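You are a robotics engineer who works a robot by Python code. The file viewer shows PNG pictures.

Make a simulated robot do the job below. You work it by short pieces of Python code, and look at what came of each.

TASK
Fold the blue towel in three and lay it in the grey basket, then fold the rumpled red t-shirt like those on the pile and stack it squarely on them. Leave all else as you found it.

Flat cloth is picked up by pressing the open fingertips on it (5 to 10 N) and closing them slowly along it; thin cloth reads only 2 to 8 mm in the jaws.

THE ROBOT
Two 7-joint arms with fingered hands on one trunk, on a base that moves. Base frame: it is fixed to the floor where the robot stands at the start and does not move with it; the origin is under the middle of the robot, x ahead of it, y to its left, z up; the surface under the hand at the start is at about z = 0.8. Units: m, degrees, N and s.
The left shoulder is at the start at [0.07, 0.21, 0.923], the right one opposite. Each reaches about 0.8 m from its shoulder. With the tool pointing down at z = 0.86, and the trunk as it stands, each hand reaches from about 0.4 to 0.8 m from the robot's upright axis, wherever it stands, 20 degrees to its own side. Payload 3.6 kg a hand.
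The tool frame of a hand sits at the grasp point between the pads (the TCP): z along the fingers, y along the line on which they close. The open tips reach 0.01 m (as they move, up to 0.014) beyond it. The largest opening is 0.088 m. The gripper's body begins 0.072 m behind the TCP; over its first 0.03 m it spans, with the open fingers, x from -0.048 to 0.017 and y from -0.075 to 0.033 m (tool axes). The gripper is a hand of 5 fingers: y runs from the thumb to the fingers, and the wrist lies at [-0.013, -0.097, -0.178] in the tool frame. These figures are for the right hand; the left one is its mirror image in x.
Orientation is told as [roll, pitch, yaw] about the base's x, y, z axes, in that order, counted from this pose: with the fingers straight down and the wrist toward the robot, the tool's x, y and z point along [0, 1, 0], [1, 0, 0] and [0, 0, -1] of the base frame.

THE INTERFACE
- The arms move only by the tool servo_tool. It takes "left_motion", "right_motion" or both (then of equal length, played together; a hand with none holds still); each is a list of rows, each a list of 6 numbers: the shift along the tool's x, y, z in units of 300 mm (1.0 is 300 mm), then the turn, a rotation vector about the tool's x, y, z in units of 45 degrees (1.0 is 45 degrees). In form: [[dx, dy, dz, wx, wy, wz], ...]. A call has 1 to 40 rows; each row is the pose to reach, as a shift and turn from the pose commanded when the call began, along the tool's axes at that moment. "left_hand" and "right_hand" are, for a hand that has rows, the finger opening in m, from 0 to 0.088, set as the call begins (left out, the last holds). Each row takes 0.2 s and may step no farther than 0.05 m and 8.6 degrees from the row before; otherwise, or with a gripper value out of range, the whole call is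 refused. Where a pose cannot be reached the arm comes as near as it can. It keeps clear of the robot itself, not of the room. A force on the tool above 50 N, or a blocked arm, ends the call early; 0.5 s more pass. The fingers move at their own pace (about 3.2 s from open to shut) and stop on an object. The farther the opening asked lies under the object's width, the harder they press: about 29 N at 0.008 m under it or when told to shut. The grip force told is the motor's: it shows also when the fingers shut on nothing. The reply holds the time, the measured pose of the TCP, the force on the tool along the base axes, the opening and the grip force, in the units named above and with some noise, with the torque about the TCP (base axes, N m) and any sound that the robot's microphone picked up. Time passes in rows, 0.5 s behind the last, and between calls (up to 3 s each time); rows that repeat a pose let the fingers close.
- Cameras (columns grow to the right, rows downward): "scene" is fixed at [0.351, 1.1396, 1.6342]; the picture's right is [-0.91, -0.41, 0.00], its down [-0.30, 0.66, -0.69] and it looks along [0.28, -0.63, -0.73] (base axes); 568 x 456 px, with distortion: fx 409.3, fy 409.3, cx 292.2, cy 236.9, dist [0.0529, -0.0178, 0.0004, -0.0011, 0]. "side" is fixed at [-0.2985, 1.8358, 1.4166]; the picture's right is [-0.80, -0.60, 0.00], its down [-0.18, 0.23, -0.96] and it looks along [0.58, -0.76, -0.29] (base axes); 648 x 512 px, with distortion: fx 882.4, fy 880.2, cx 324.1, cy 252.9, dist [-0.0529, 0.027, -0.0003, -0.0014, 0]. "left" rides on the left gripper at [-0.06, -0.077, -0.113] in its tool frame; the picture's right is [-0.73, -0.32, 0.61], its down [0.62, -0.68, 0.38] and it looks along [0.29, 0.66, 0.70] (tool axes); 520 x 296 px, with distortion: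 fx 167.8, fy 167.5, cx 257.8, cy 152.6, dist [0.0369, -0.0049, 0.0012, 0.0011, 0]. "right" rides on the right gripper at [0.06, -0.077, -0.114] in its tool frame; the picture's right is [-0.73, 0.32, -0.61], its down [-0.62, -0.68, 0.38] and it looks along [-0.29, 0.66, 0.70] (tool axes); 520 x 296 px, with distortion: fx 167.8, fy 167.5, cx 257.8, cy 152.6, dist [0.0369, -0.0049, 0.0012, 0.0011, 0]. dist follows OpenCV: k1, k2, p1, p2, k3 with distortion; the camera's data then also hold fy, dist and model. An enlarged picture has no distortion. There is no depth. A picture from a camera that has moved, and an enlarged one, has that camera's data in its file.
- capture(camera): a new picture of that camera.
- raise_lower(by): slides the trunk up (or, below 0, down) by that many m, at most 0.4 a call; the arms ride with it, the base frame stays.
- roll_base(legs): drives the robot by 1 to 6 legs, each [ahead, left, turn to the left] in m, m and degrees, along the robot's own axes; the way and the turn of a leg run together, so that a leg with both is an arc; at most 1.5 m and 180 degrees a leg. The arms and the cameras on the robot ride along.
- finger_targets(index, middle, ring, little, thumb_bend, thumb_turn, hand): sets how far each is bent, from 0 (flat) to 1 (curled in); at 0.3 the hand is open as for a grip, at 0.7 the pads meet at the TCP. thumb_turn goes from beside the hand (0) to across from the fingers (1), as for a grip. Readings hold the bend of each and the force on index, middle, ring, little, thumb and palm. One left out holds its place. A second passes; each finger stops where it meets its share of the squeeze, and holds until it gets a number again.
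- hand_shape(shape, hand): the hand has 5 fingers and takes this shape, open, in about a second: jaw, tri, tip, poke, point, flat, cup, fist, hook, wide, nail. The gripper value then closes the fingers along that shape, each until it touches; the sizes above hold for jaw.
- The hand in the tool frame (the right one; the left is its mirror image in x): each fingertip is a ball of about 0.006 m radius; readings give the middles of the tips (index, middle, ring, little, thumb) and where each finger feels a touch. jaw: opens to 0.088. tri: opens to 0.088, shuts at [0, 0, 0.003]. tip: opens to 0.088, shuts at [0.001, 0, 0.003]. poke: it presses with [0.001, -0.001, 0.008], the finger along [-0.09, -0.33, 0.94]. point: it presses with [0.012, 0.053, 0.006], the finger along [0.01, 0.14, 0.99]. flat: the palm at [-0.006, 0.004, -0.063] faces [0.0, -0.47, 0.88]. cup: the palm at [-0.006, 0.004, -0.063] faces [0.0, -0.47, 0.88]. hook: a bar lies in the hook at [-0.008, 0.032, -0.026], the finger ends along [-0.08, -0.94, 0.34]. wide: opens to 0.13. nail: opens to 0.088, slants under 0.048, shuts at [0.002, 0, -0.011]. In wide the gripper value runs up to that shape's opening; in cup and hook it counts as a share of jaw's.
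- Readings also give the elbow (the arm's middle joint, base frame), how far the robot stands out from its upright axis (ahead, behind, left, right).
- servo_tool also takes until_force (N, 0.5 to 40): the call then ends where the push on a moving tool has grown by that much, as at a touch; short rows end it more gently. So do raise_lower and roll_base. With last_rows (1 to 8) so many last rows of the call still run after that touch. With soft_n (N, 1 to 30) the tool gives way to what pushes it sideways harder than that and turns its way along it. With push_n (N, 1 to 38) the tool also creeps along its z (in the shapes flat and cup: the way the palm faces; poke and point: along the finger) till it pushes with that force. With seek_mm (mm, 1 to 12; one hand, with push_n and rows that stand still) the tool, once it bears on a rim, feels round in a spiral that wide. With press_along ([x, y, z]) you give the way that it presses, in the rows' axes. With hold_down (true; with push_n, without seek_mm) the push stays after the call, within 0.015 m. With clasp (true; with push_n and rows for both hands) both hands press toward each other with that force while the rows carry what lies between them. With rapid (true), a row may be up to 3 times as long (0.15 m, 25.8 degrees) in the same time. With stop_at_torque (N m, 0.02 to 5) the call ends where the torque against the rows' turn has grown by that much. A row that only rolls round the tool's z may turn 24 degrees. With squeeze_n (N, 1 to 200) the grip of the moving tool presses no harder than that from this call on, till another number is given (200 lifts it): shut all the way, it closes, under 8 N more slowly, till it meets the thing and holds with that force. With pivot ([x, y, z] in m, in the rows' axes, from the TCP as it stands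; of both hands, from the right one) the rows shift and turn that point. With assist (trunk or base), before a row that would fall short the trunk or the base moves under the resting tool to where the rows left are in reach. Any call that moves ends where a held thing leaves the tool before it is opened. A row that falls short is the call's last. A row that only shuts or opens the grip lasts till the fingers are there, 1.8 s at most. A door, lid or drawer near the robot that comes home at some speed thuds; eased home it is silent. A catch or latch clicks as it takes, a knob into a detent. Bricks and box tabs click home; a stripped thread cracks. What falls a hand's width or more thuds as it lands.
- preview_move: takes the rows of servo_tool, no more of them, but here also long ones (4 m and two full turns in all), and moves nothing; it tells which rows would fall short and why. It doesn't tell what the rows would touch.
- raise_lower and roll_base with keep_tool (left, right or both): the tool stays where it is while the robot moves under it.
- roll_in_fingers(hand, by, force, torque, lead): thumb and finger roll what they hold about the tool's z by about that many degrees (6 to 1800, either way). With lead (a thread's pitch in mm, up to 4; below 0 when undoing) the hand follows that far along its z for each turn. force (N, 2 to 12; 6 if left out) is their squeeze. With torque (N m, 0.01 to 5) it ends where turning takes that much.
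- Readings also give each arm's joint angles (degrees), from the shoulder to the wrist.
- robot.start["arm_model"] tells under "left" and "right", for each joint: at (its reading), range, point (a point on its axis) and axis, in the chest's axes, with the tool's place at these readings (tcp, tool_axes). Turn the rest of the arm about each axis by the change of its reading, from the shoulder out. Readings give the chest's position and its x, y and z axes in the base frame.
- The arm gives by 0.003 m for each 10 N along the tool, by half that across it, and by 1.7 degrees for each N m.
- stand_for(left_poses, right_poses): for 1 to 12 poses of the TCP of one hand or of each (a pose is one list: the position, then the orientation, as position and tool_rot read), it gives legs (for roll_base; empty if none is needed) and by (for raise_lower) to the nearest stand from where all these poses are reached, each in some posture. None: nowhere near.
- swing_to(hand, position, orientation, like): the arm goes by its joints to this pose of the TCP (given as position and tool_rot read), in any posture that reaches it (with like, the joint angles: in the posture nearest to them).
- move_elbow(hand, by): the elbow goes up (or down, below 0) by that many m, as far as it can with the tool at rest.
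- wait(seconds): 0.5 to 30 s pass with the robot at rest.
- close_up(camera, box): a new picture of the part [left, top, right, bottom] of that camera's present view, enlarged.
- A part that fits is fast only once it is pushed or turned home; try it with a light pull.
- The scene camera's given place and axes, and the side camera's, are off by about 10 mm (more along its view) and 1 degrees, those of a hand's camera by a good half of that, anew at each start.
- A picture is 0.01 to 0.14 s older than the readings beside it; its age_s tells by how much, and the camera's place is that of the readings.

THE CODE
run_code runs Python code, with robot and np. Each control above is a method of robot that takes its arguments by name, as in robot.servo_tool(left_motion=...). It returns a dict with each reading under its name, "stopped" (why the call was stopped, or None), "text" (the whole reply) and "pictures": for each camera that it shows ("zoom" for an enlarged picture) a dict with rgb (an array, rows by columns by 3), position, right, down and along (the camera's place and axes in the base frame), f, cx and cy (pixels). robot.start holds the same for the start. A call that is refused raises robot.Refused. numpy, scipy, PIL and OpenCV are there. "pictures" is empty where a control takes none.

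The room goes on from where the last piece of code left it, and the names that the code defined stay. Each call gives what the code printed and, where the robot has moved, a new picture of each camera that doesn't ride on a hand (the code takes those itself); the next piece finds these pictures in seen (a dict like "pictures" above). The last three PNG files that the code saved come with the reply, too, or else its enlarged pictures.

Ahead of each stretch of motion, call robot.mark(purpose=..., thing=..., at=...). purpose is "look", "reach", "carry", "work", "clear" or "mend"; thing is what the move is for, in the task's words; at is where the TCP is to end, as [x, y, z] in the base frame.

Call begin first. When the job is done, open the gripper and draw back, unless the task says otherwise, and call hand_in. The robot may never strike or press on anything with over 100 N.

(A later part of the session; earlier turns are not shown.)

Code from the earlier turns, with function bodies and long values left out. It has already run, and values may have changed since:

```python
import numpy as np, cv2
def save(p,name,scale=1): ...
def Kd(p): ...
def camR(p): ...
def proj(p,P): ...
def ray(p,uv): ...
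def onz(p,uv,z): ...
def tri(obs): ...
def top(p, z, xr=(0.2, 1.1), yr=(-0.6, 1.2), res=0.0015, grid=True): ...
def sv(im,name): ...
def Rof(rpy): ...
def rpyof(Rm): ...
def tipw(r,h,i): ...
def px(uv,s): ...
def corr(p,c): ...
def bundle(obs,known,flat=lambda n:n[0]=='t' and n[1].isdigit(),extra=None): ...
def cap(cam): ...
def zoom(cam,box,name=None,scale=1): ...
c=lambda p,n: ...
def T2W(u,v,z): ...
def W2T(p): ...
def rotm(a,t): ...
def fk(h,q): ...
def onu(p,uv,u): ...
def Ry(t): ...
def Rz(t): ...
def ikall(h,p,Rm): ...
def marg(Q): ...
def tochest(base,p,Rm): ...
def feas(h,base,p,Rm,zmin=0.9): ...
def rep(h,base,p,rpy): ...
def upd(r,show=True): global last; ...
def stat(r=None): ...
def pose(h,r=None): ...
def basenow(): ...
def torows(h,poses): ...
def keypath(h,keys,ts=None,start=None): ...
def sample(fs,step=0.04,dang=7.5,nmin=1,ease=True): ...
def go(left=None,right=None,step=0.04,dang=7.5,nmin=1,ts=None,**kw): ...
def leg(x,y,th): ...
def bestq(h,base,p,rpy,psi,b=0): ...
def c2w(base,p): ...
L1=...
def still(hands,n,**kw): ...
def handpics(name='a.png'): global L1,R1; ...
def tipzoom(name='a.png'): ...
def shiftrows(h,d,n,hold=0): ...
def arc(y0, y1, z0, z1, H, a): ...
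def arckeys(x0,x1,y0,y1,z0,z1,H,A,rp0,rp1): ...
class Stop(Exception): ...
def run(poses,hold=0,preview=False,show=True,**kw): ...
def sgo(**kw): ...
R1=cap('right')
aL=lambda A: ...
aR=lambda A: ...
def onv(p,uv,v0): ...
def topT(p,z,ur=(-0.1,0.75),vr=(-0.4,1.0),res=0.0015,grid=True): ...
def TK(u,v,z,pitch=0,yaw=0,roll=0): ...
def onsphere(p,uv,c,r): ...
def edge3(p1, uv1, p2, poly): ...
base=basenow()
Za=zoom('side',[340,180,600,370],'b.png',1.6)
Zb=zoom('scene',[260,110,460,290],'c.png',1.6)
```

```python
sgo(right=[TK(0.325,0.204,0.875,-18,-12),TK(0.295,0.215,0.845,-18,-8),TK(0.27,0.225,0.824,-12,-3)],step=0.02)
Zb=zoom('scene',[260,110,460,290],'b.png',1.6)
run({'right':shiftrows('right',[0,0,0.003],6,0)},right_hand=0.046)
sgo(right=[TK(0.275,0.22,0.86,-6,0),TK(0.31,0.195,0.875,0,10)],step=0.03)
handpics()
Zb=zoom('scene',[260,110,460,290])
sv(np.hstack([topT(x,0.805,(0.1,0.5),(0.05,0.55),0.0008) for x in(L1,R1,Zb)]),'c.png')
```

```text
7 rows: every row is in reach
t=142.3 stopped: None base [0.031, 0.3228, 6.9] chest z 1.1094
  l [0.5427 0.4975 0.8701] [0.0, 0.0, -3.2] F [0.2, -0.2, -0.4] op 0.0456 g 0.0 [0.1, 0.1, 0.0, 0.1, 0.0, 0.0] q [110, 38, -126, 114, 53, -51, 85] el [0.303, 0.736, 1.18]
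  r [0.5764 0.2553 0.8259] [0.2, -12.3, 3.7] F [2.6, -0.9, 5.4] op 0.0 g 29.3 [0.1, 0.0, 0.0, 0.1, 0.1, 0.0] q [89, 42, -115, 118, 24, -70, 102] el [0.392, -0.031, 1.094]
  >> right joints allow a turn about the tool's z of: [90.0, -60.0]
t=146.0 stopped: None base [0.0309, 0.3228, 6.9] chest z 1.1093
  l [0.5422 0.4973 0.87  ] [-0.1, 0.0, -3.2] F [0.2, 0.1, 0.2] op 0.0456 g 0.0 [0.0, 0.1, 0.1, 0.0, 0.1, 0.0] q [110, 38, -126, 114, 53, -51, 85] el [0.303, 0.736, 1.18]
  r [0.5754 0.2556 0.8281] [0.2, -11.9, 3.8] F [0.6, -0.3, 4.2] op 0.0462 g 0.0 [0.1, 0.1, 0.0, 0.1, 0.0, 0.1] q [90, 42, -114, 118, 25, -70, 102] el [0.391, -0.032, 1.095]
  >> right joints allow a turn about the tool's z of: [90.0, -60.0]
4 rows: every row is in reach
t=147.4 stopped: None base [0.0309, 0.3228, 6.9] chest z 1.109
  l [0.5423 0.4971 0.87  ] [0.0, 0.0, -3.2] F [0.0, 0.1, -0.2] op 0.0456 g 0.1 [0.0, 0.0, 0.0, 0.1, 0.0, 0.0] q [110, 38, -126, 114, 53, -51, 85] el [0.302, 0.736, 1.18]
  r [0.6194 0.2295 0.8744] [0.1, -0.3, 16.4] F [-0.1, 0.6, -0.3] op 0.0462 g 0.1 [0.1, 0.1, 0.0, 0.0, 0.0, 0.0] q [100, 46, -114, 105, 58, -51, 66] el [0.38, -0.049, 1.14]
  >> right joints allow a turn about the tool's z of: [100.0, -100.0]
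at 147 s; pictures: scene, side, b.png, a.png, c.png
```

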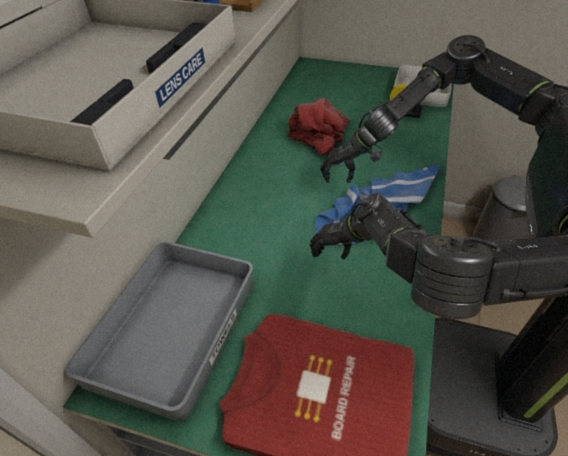

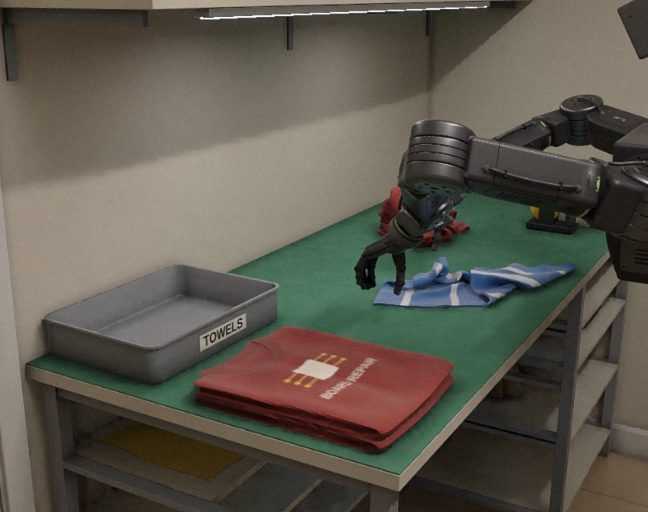

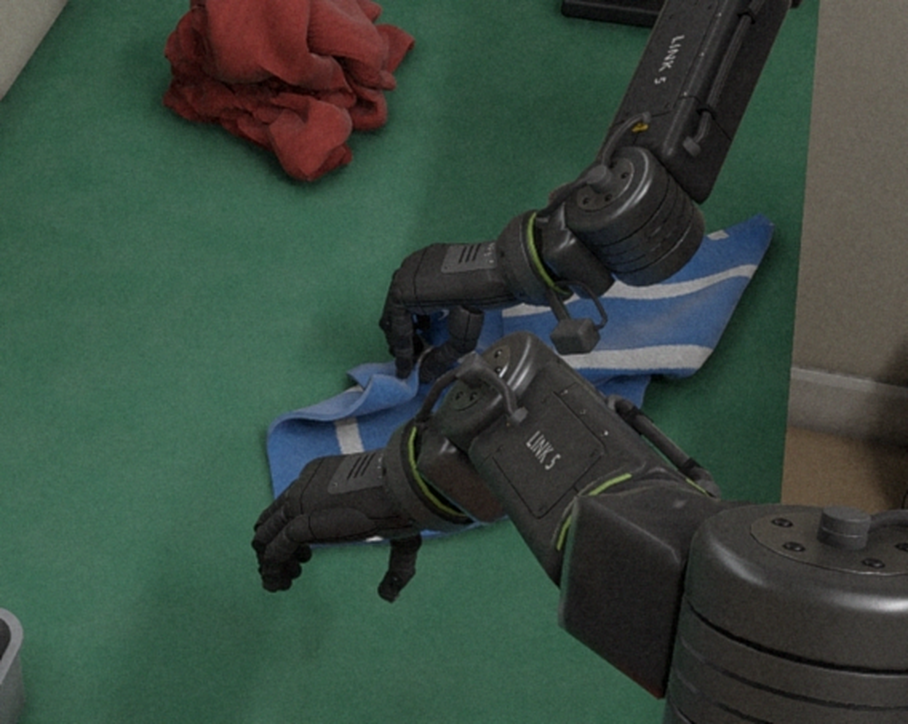

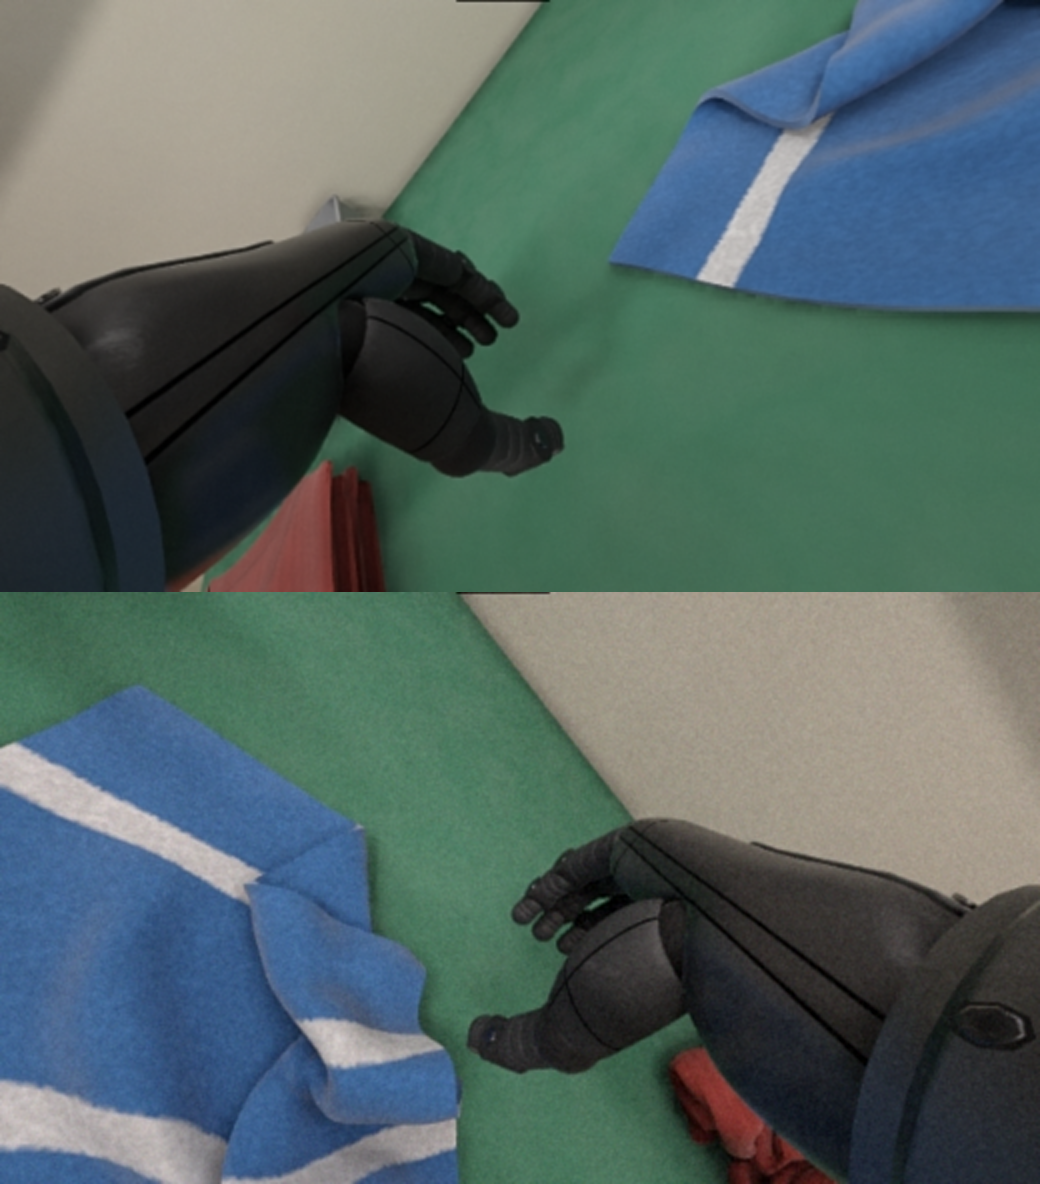

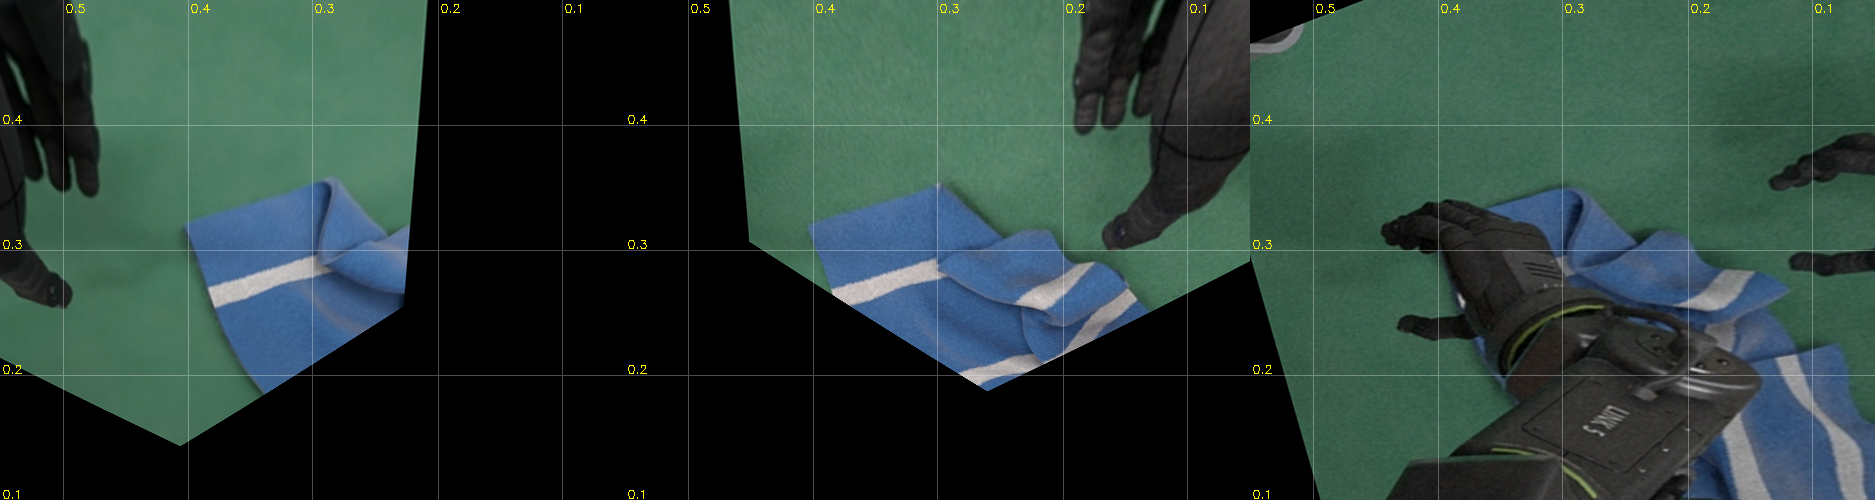

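```python
Ra=zoom('right',[100,90,260,280],'a.png',2);Sa=zoom('scene',[310,170,380,226],'b.png',1.8)
```

```text
at 147 s; pictures: a.png, b.png
```

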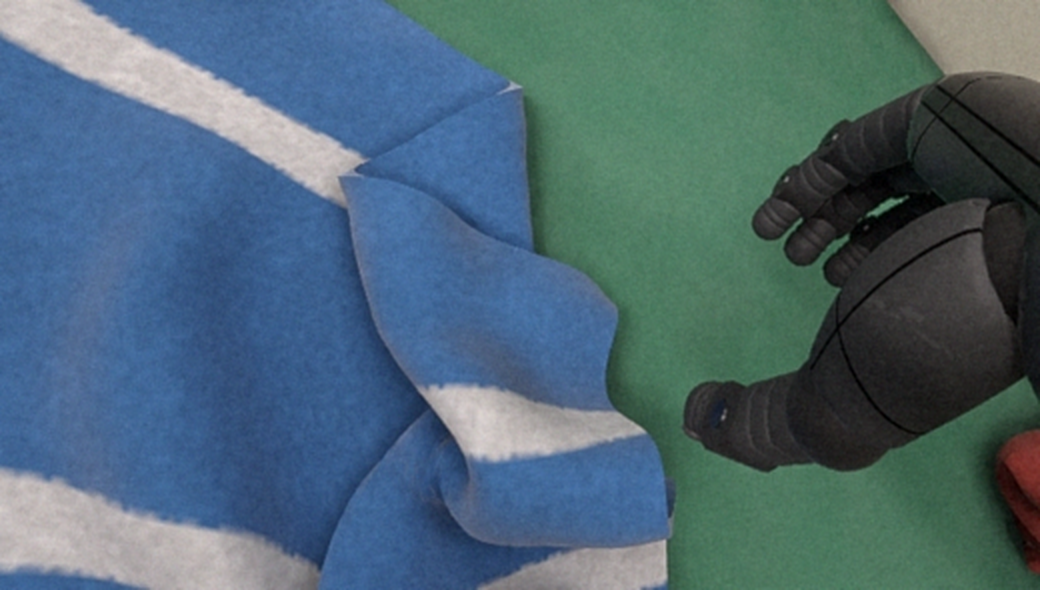

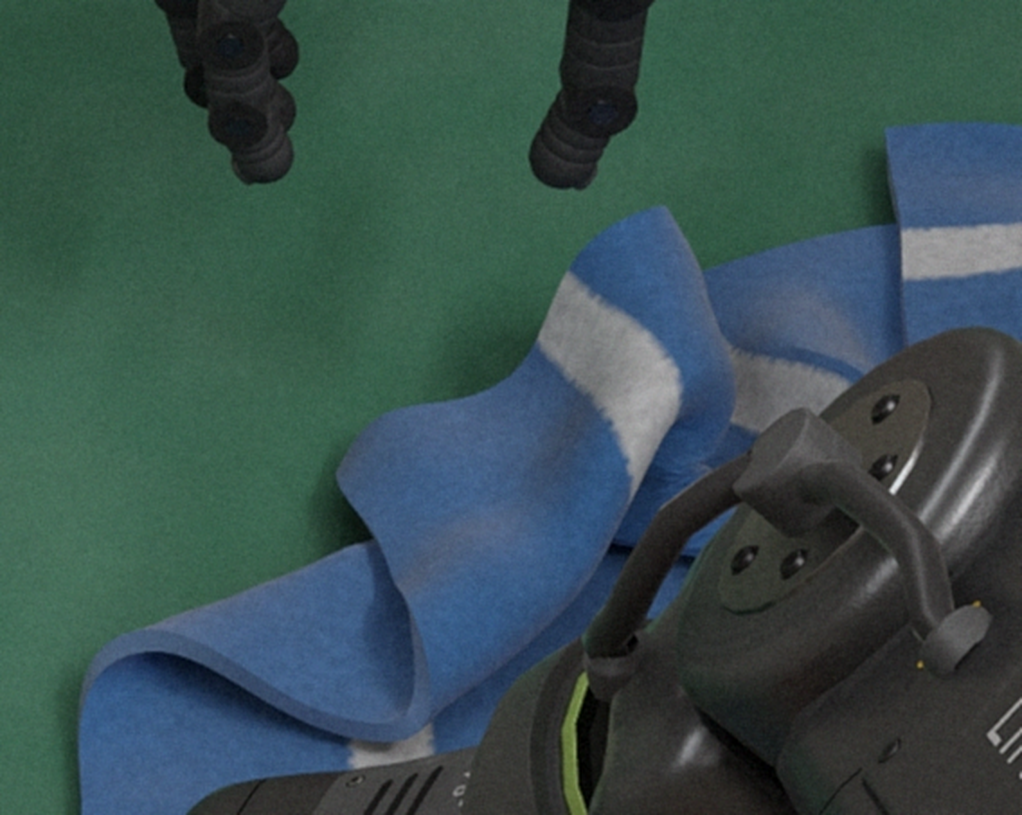

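```python
sgo(left=[TK(0.305,0.39,0.85,0,5),TK(0.314,0.371,0.816,1,10)],right=[TK(0.32,0.17,0.88,0,15),TK(0.325,0.16,0.885,0,20)],step=0.03)
run({'left':shiftrows('left',[0,0,-0.003],2,2)},push_n=6)
run({'left':shiftrows('left',[0,0,0],8,0)},push_n=6,left_hand=0.0)
sgo(left=[TK(0.314,0.385,0.83,0,8),TK(0.33,0.50,0.835,0,0)],step=0.025)
handpics()
Zb=zoom('scene',[260,130,440,290],'b.png',1.6)
sv(np.hstack([topT(x,0.805,(0.1,0.5),(0.05,0.55),0.0008) for x in(L1,R1,Zb)]),'c.png')
```

```text
6 rows: every row is in reach
t=149.8 stopped: None base [0.0309, 0.3228, 6.9] chest z 1.1136
  l [0.6028 0.4054 0.816 ] [-0.1, 1.1, 16.6] F [-0.1, -0.2, 0.5] op 0.0456 g 0.0 [0.0, 0.0, 0.1, 0.0, 0.0, 0.1] q [95, 13, -118, 88, 56, -64, 101] el [0.373, 0.618, 1.127]
  r [0.6385 0.1971 0.8842] [-0.3, 0.0, 26.7] F [0.0, 0.2, -0.3] op 0.0462 g 0.0 [0.0, 0.0, 0.0, 0.1, 0.1, 0.0] q [101, 50, -114, 99, 70, -42, 41] el [0.367, -0.067, 1.145]
  >> left joints allow a turn about the tool's z of: [50.0, -60.0] | right joints allow a turn about the tool's z of: [110.0, -90.0]
t=151.2 stopped: None base [0.0309, 0.3228, 6.9] chest z 1.1136
  l [0.6029 0.4058 0.811 ] [-0.1, 1.3, 16.6] F [0.6, -0.1, 7.0] op 0.0465 g 0.1 [0.0, 0.0, 0.0, 0.0, 0.1, 0.0] q [94, 13, -118, 88, 56, -64, 101] el [0.374, 0.617, 1.123]
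  r [0.6379 0.1969 0.8845] [-0.3, 0.0, 26.7] F [-0.1, 1.0, -0.2] op 0.0462 g 0.1 [0.1, 0.0, 0.1, 0.0, 0.0, 0.0] q [101, 50, -114, 99, 70, -42, 41] el [0.367, -0.066, 1.145]
  >> left_mean force: [0.29, -0.26, 5.86] | right_mean force: [-0.03, 0.39, -0.17] | left joints allow a turn about the tool's z of: [50.0, -60.0]
t=155.0 stopped: None base [0.0309, 0.3228, 6.9] chest z 1.1136
  l [0.6025 0.4052 0.8106] [-0.1, 1.2, 16.6] F [-1.9, -0.2, 6.4] op 0.0 g 29.2 [0.0, 0.0, 0.0, 0.1, 0.0, 0.0] q [94, 12, -118, 88, 56, -64, 101] el [0.3739, 0.617, 1.122]
  r [0.6378 0.197  0.8847] [-0.3, 0.0, 26.7] F [-0.2, 0.3, 0.0] op 0.0462 g 0.2 [0.0, 0.0, 0.0, 0.0, 0.0, 0.0] q [101, 49, -114, 99, 70, -42, 41] el [0.367, -0.066, 1.145]
  >> left_mean force: [-1.98, -0.41, 5.82] | right_mean force: [-0.06, 0.41, -0.16] | left joints allow a turn about the tool's z of: [50.0, -60.0]
7 rows: every row is in reach
t=157.6 stopped: None base [0.0309, 0.3228, 6.9] chest z 1.1127
  l [0.6037 0.5356 0.8322] [-0.1, -0.3, 6.7] F [0.1, -0.5, 0.0] op 0.0 g 28.8 [0.0, 0.0, 0.1, 0.1, 0.0, 0.0] q [101, 34, -124, 98, 53, -49, 85] el [0.321, 0.723, 1.147]
  r [0.6379 0.1972 0.8848] [-0.2, 0.1, 26.7] F [0.7, 0.5, -0.1] op 0.0462 g 0.1 [0.0, 0.0, 0.0, 0.1, 0.1, 0.0] q [102, 50, -114, 99, 70, -42, 41] el [0.366, -0.067, 1.145]
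  >> left joints allow a turn about the tool's z of: [30.0, -90.0]
at 158 s; pictures: scene, side, a.png, b.png, c.png
```

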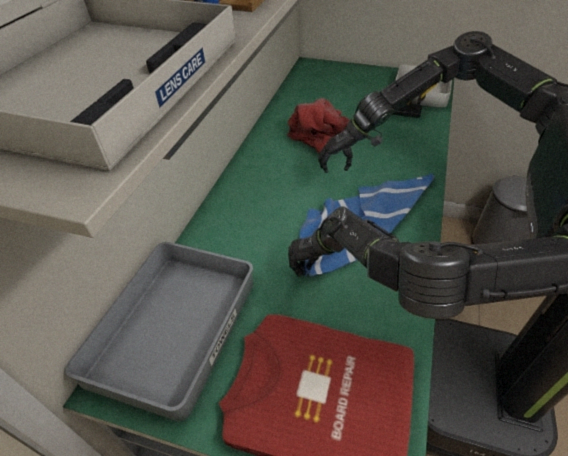

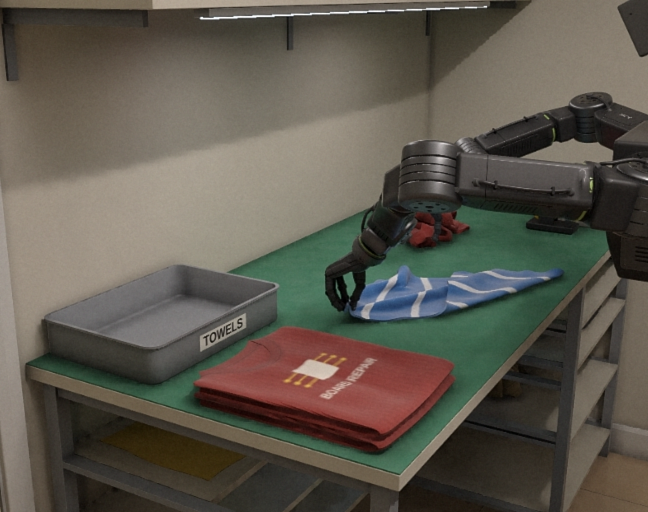

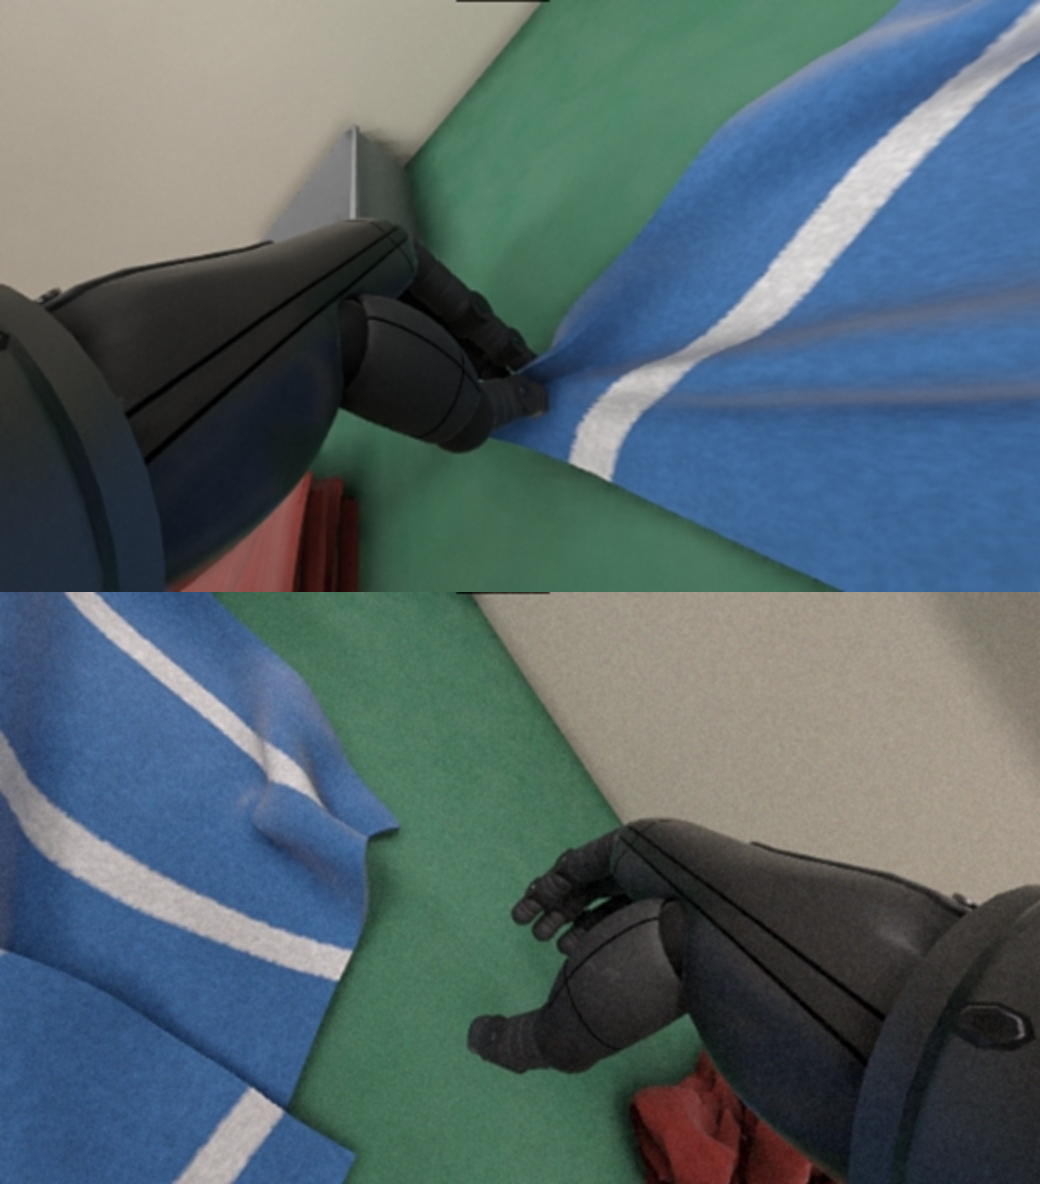

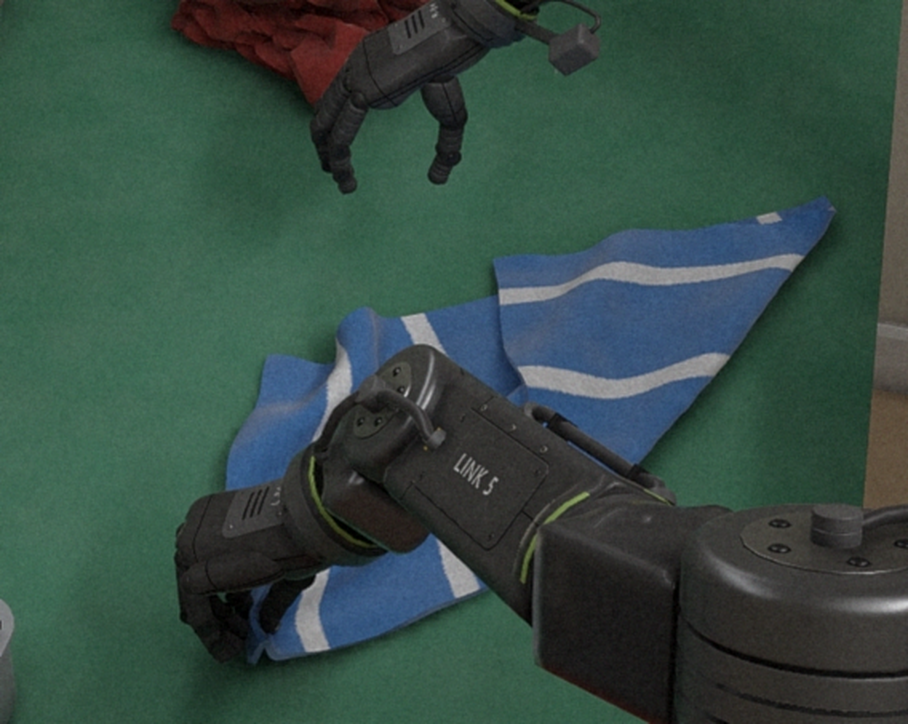

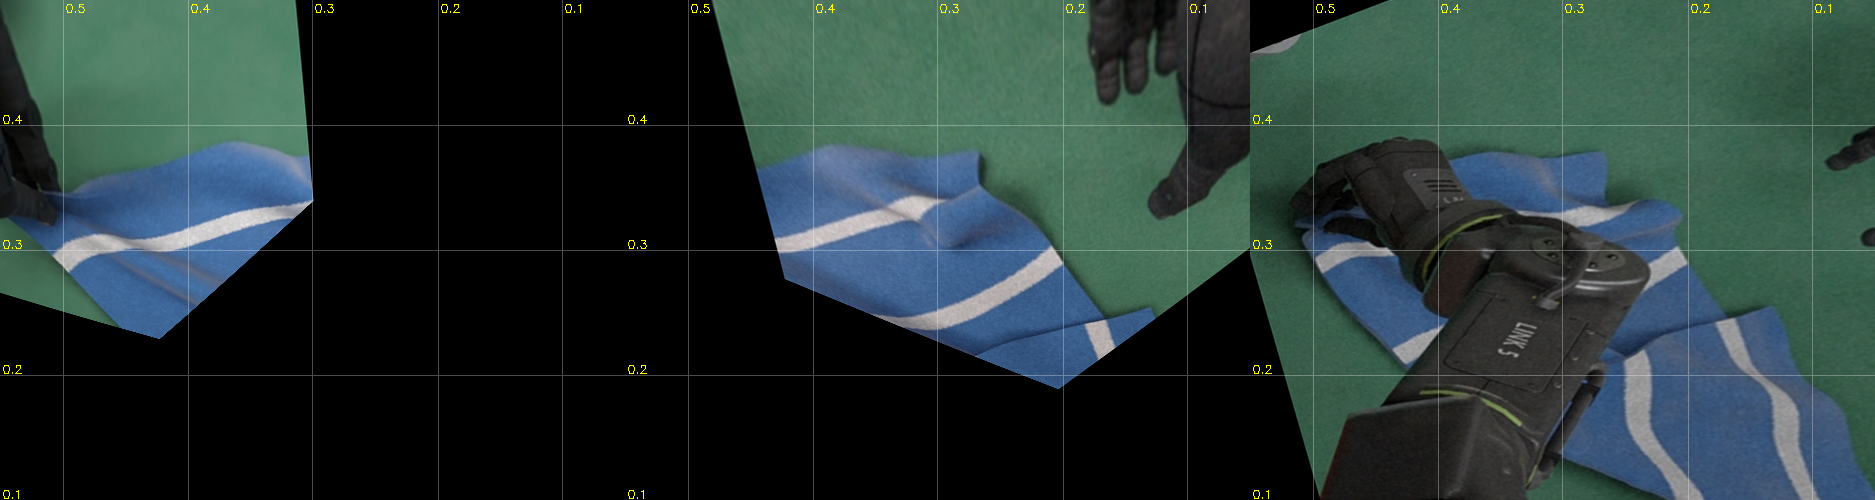

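```python
sgo(right=[TK(0.355,0.27,0.855,0,12),TK(0.365,0.294,0.816,1,6)],step=0.035)
run({'right':shiftrows('right',[0,0,-0.003],2,2)},push_n=6)
run({'right':shiftrows('right',[0,0,0],8,0)},push_n=6,right_hand=0.0)
base=basenow()
for z,u,p in[(1.33,0.2,-45),(1.33,0.2,-60),(1.30,0.17,-50),(1.1,0.33,-35),(0.93,0.49,-25)]:
    print(z,u,p,rep('left',base,*TK(u,0.46,z,p,-12)),'|',rep('right',base,*TK(u,0.25,z,p,12)))
sgo(left=[TK(0.335,0.495,0.88,-8,-4),TK(0.32,0.48,0.96,-15,-8)],right=[TK(0.355,0.29,0.88,-8,8),TK(0.325,0.272,0.96,-15,10)],step=0.03)
handpics()
```

```text
6 rows: every row is in reach
t=160.1 stopped: None base [0.0309, 0.3228, 6.9] chest z 1.1158
  l [0.6037 0.5359 0.832 ] [-0.2, -0.3, 6.7] F [0.0, -0.3, 0.1] op 0.0 g 29.2 [0.0, 0.0, 0.1, 0.1, 0.1, 0.1] q [100, 34, -124, 97, 52, -49, 85] el [0.322, 0.722, 1.148]
  r [0.6622 0.3348 0.8157] [0.0, 1.1, 12.7] F [-0.3, 0.3, 0.0] op 0.0462 g 0.0 [0.0, 0.0, 0.0, 0.1, 0.1, 0.1] q [90, 22, -112, 80, 56, -51, 72] el [0.428, 0.068, 1.103]
  >> right joints allow a turn about the tool's z of: [80.0, -30.0]
t=161.2 stopped: None base [0.0309, 0.3228, 6.9] chest z 1.1159
  l [0.6033 0.5359 0.8321] [-0.2, -0.3, 6.7] F [0.4, -0.4, -0.1] op 0.0 g 28.8 [0.1, 0.0, 0.1, 0.1, 0.0, 0.1] q [100, 34, -124, 97, 52, -49, 85] el [0.322, 0.722, 1.148]
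  r [0.6625 0.3346 0.8107] [0.0, 1.3, 12.6] F [-0.5, 0.1, 6.3] op 0.0462 g 0.0 [0.1, 0.4, 0.0, 0.1, 0.0, 0.0] q [89, 22, -112, 80, 56, -50, 71] el [0.428, 0.07, 1.099]
  >> left_mean force: [0.2, -0.3, -0.19] | right_mean force: [0.18, 0.5, 6.19] | right_touch: [-, [-0.0062, 0.0288, 0.0111], -, -, -] | right joints allow a turn about the tool's z of: [80.0, -30.0]
t=165.0 stopped: None base [0.0309, 0.3228, 6.9] chest z 1.1158
  l [0.6027 0.5357 0.832 ] [-0.2, -0.3, 6.7] F [-0.3, -0.1, 0.3] op 0.0 g 28.8 [0.1, 0.1, 0.0, 0.1, 0.0, 0.0] q [100, 34, -124, 97, 52, -49, 85] el [0.322, 0.722, 1.148]
  r [0.662  0.3347 0.8104] [0.0, 1.1, 12.7] F [-2.5, -0.2, 6.2] op 0.0 g 28.7 [0.1, 0.1, 0.0, 0.1, 0.0, 0.0] q [89, 22, -112, 80, 56, -50, 71] el [0.428, 0.07, 1.099]
  >> left_mean force: [0.03, -0.15, -0.14] | right_mean force: [-2.27, -0.22, 5.64] | right joints allow a turn about the tool's z of: [80.0, -30.0]
1.33 0.2 -45  b0[95..119]m16 b1[95..119]m16 b2[95..135]m15 b3[95..135]m15 q4=121 |  b0[95..119]m15 b1[95..119]m15 b2[95..135]m16 b3[95..135]m16 q4=121
1.33 0.2 -60  b0[90..119]m12 b1[90..119]m12 b2[90..140]m12 b3[90..140]m12 q4=131 |  b0[90..119]m12 b1[90..119]m12 b2[90..140]m12 b3[90..140]m12 q4=131
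1.3 0.17 -50  b0[100..119]m9 b1[100..119]m9 b2[100..140]m9 b3[100..140]m9 q4=134 |  b0[100..115]m9 b1[100..115]m9 b2[100..140]m9 b3[100..140]m9 q4=134
1.1 0.33 -35  b0[59..135]m26 b1[59..135]m19 b2[105..125]m9 b3[105..125]m9 q4=117 |  b0[59..135]m25 b1[59..135]m19 b2[105..125]m9 b3[105..125]m9 q4=118
0.93 0.49 -25  b0[-25..140]m47 b1[35..140]m25 q4=66 |  b0[-25..140]m47 b1[35..140]m24 q4=66
7 rows: every row is in reach
t=166.9 stopped: None base [0.0309, 0.3228, 6.9] chest z 1.1132
  l [0.5967 0.5138 0.9596] [0.1, -14.6, -1.3] F [-0.5, -0.1, 0.2] op 0.0 g 28.8 [0.0, 0.0, 0.1, 0.0, 0.0, 0.0] q [113, 41, -119, 113, 45, -53, 85] el [0.285, 0.75, 1.197]
  r [0.6251 0.3069 0.9564] [0.3, -15.0, 16.6] F [0.2, 0.1, -0.4] op 0.0 g 28.8 [0.0, 0.1, 0.0, 0.0, 0.0, 0.1] q [103, 39, -108, 110, 44, -58, 81] el [0.396, -0.017, 1.163]
  >> left joints allow a turn about the tool's z of: [30.0, -110.0] | right joints allow a turn about the tool's z of: [110.0, -40.0]
at 167 s; pictures: scene, side, a.png
```

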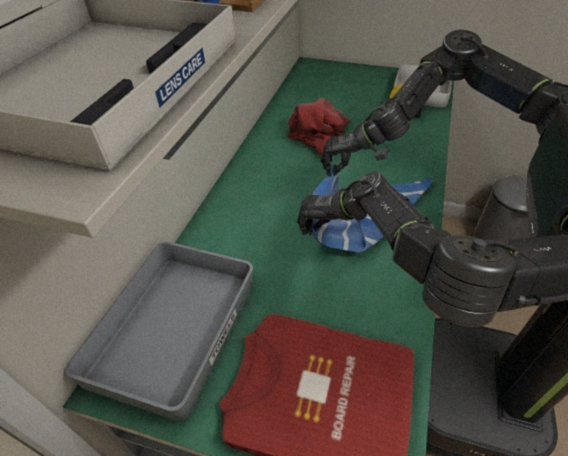

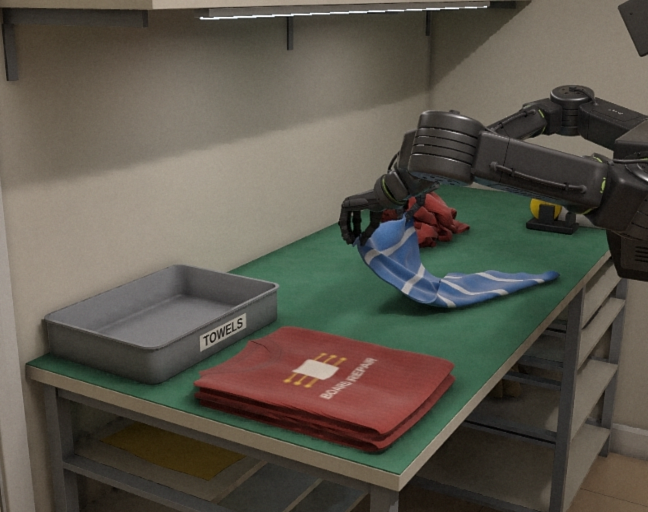

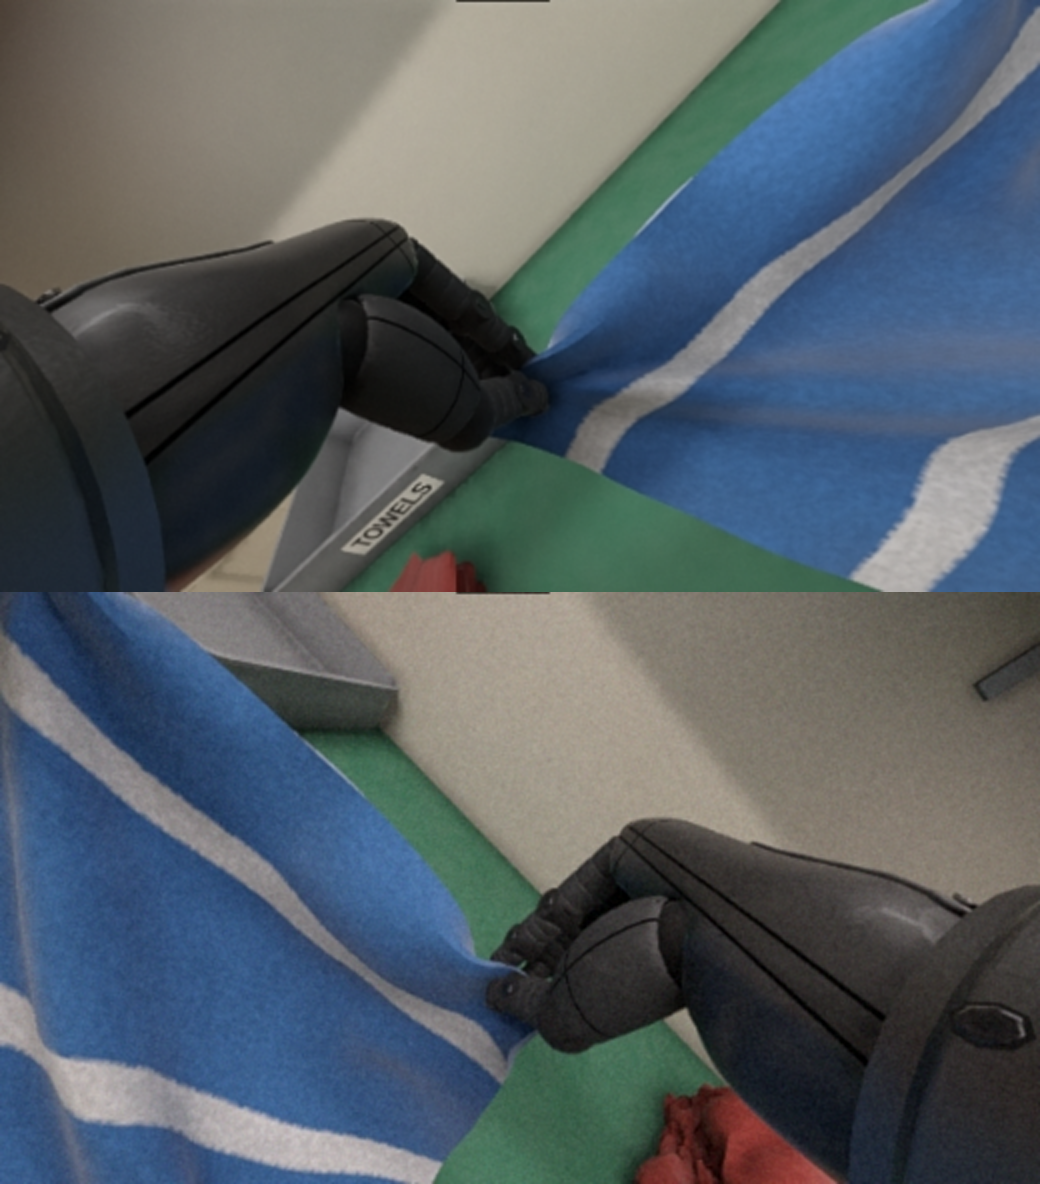

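```python
sgo(left=[TK(0.28,0.47,1.12,-25,-15),TK(0.21,0.462,1.315,-35,-18)],right=[TK(0.28,0.25,1.12,-25,15),TK(0.21,0.238,1.315,-35,18)],step=0.04)
handpics()
Za=zoom('side',[280,0,600,340],'b.png',1.6);Zb=zoom('scene',[260,30,500,320],'c.png',1.6)
```

```text
11 rows: every row is in reach
t=169.9 stopped: None base [0.0309, 0.3228, 6.9] chest z 1.1135
  l [0.4864 0.4821 1.3148] [0.1, -35.0, -11.5] F [-0.2, -0.8, 0.6] op 0.0 g 28.9 [0.0, 0.0, 0.0, 0.0, 0.0, 0.1] q [150, 49, -100, 114, 83, -61, 59] el [0.165, 0.765, 1.305]
  r [0.5144 0.2619 1.3152] [-0.1, -35.0, 24.8] F [0.1, 1.0, -0.4] op 0.0 g 29.2 [0.0, 0.0, 0.0, 0.0, 0.1, 0.1] q [139, 51, -87, 114, 80, -68, 56] el [0.29, -0.081, 1.277]
  >> left joints allow a turn about the tool's z of: [100.0, -60.0] | right joints allow a turn about the tool's z of: [60.0, -90.0]
at 172 s; pictures: scene, side, a.png, b.png, c.png
```

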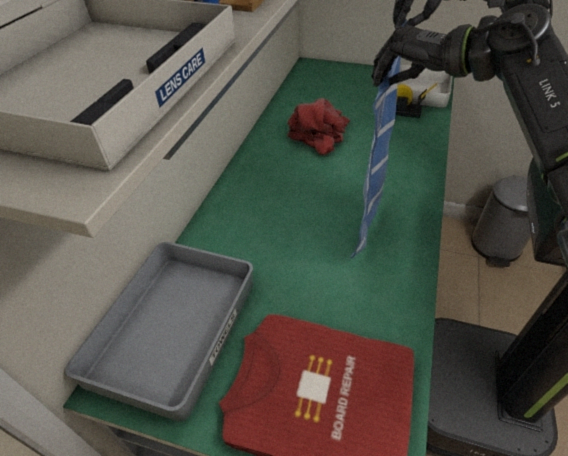

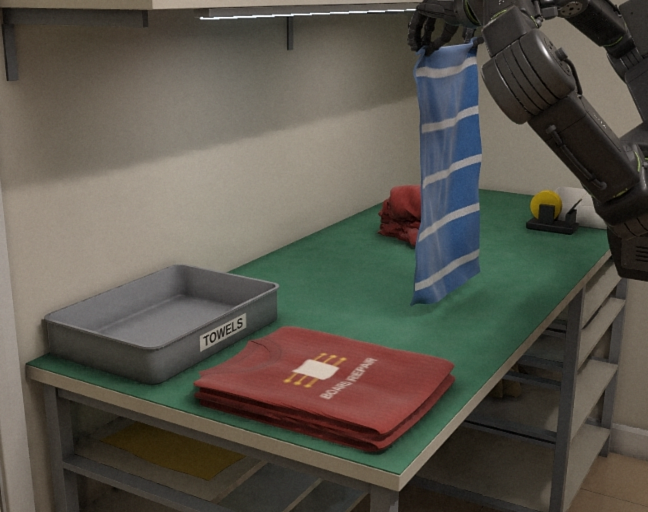

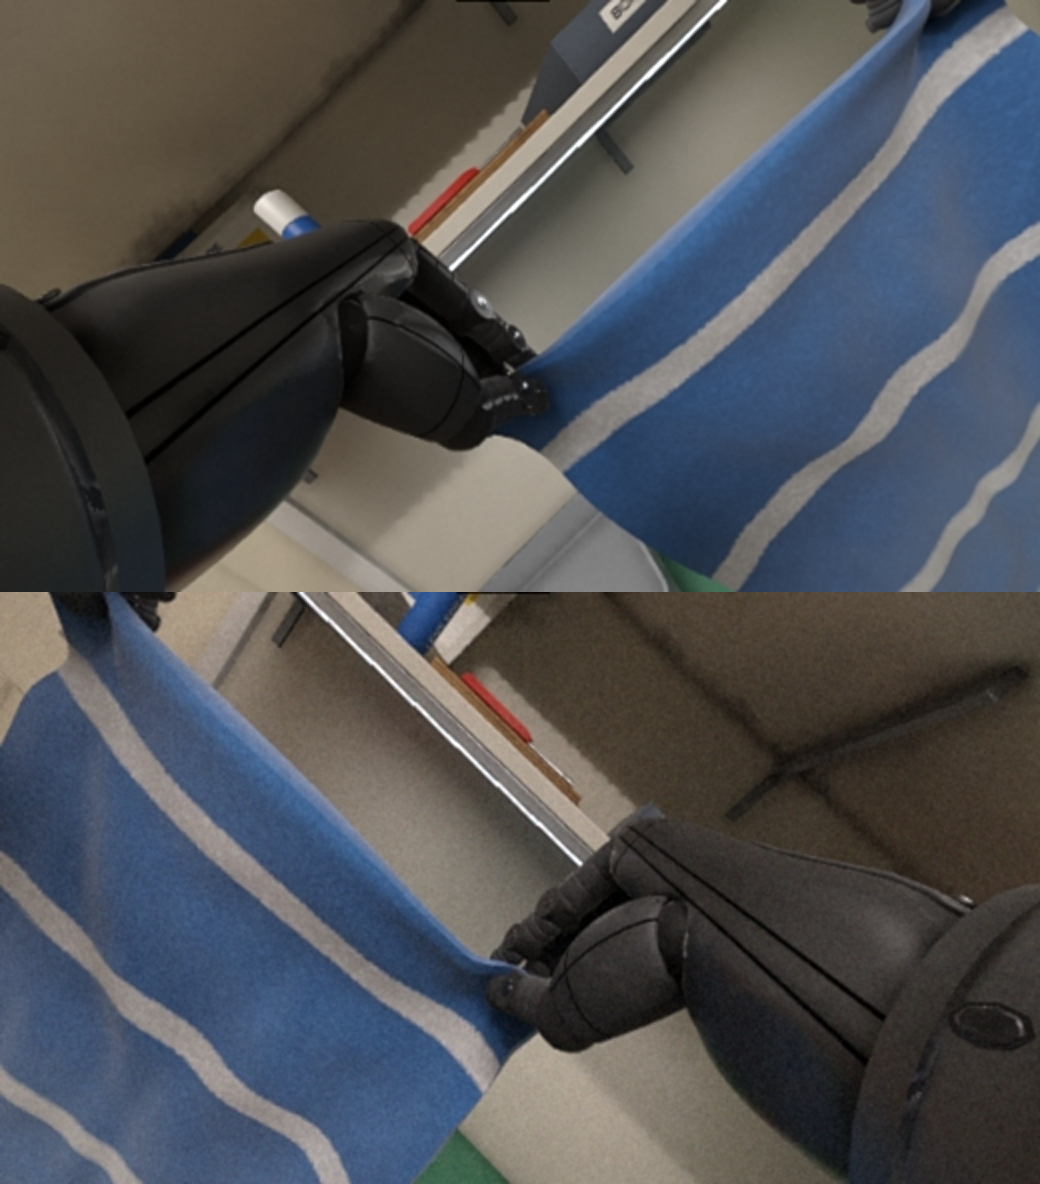

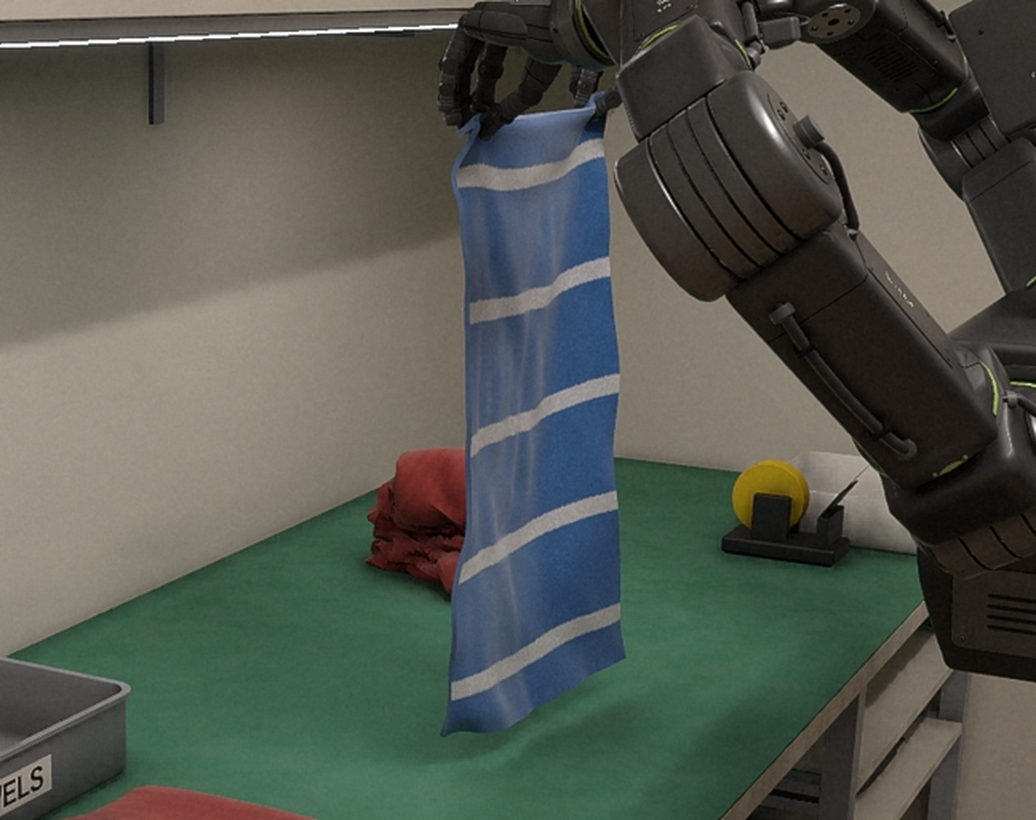

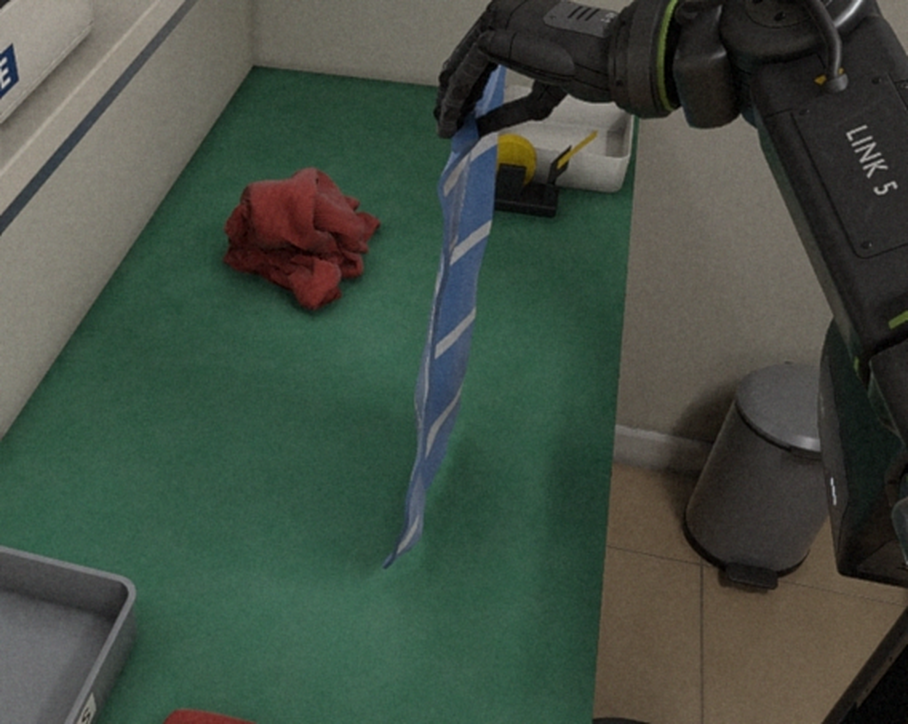

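```python
robot.mark(purpose='work',thing='blue towel',at=[float(x) for x in T2W(0.375,0.462,0.826)])
def both(path,vl,vr,yaw=12):
    return dict(left=[TK(u,vl,z,p,-yaw) for u,z,p in path],right=[TK(u,vr,z,p,yaw) for u,z,p in path])
sgo(**both([(0.16,1.30,-30),(0.15,1.288,-28),(0.175,1.265,-28),(0.225,1.222,-28),(0.30,1.15,-28),(0.40,1.05,-25),(0.49,0.955,-22)],0.462,0.238,14),step=0.025)
Za=zoom('side',[280,130,600,380],'b.png',1.6);Zb=zoom('scene',[240,130,460,320],'c.png',1.6)
sv(np.hstack([topT(x,0.805,(0.05,0.6),(0.1,0.6),0.0008) for x in(Za,Zb)]),'a.png')
```

```text
23 rows: every row is in reach
t=177.9 stopped: None base [0.0309, 0.3228, 6.9] chest z 1.1134
  l [0.7694 0.5171 0.9561] [0.0, -22.4, -7.3] F [0.1, -2.1, 0.6] op 0.0 g 29.2 [0.1, 0.0, 0.0, 0.0, 0.0, 0.0] q [103, 22, -121, 65, 59, -24, 63] el [0.353, 0.664, 1.164]
  r [0.7936 0.2937 0.9557] [-0.3, -22.2, 21.1] F [-0.6, 2.8, -0.1] op 0.0 g 29.2 [0.0, 0.1, 0.0, 0.0, 0.0, 0.0] q [99, 26, -113, 66, 58, -27, 56] el [0.422, 0.049, 1.148]
  >> left joints allow a turn about the tool's z of: [0.0, -80.0] | right joints allow a turn about the tool's z of: [80.0, 0.0]
at 178 s; pictures: scene, side, b.png, c.png, a.png
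```

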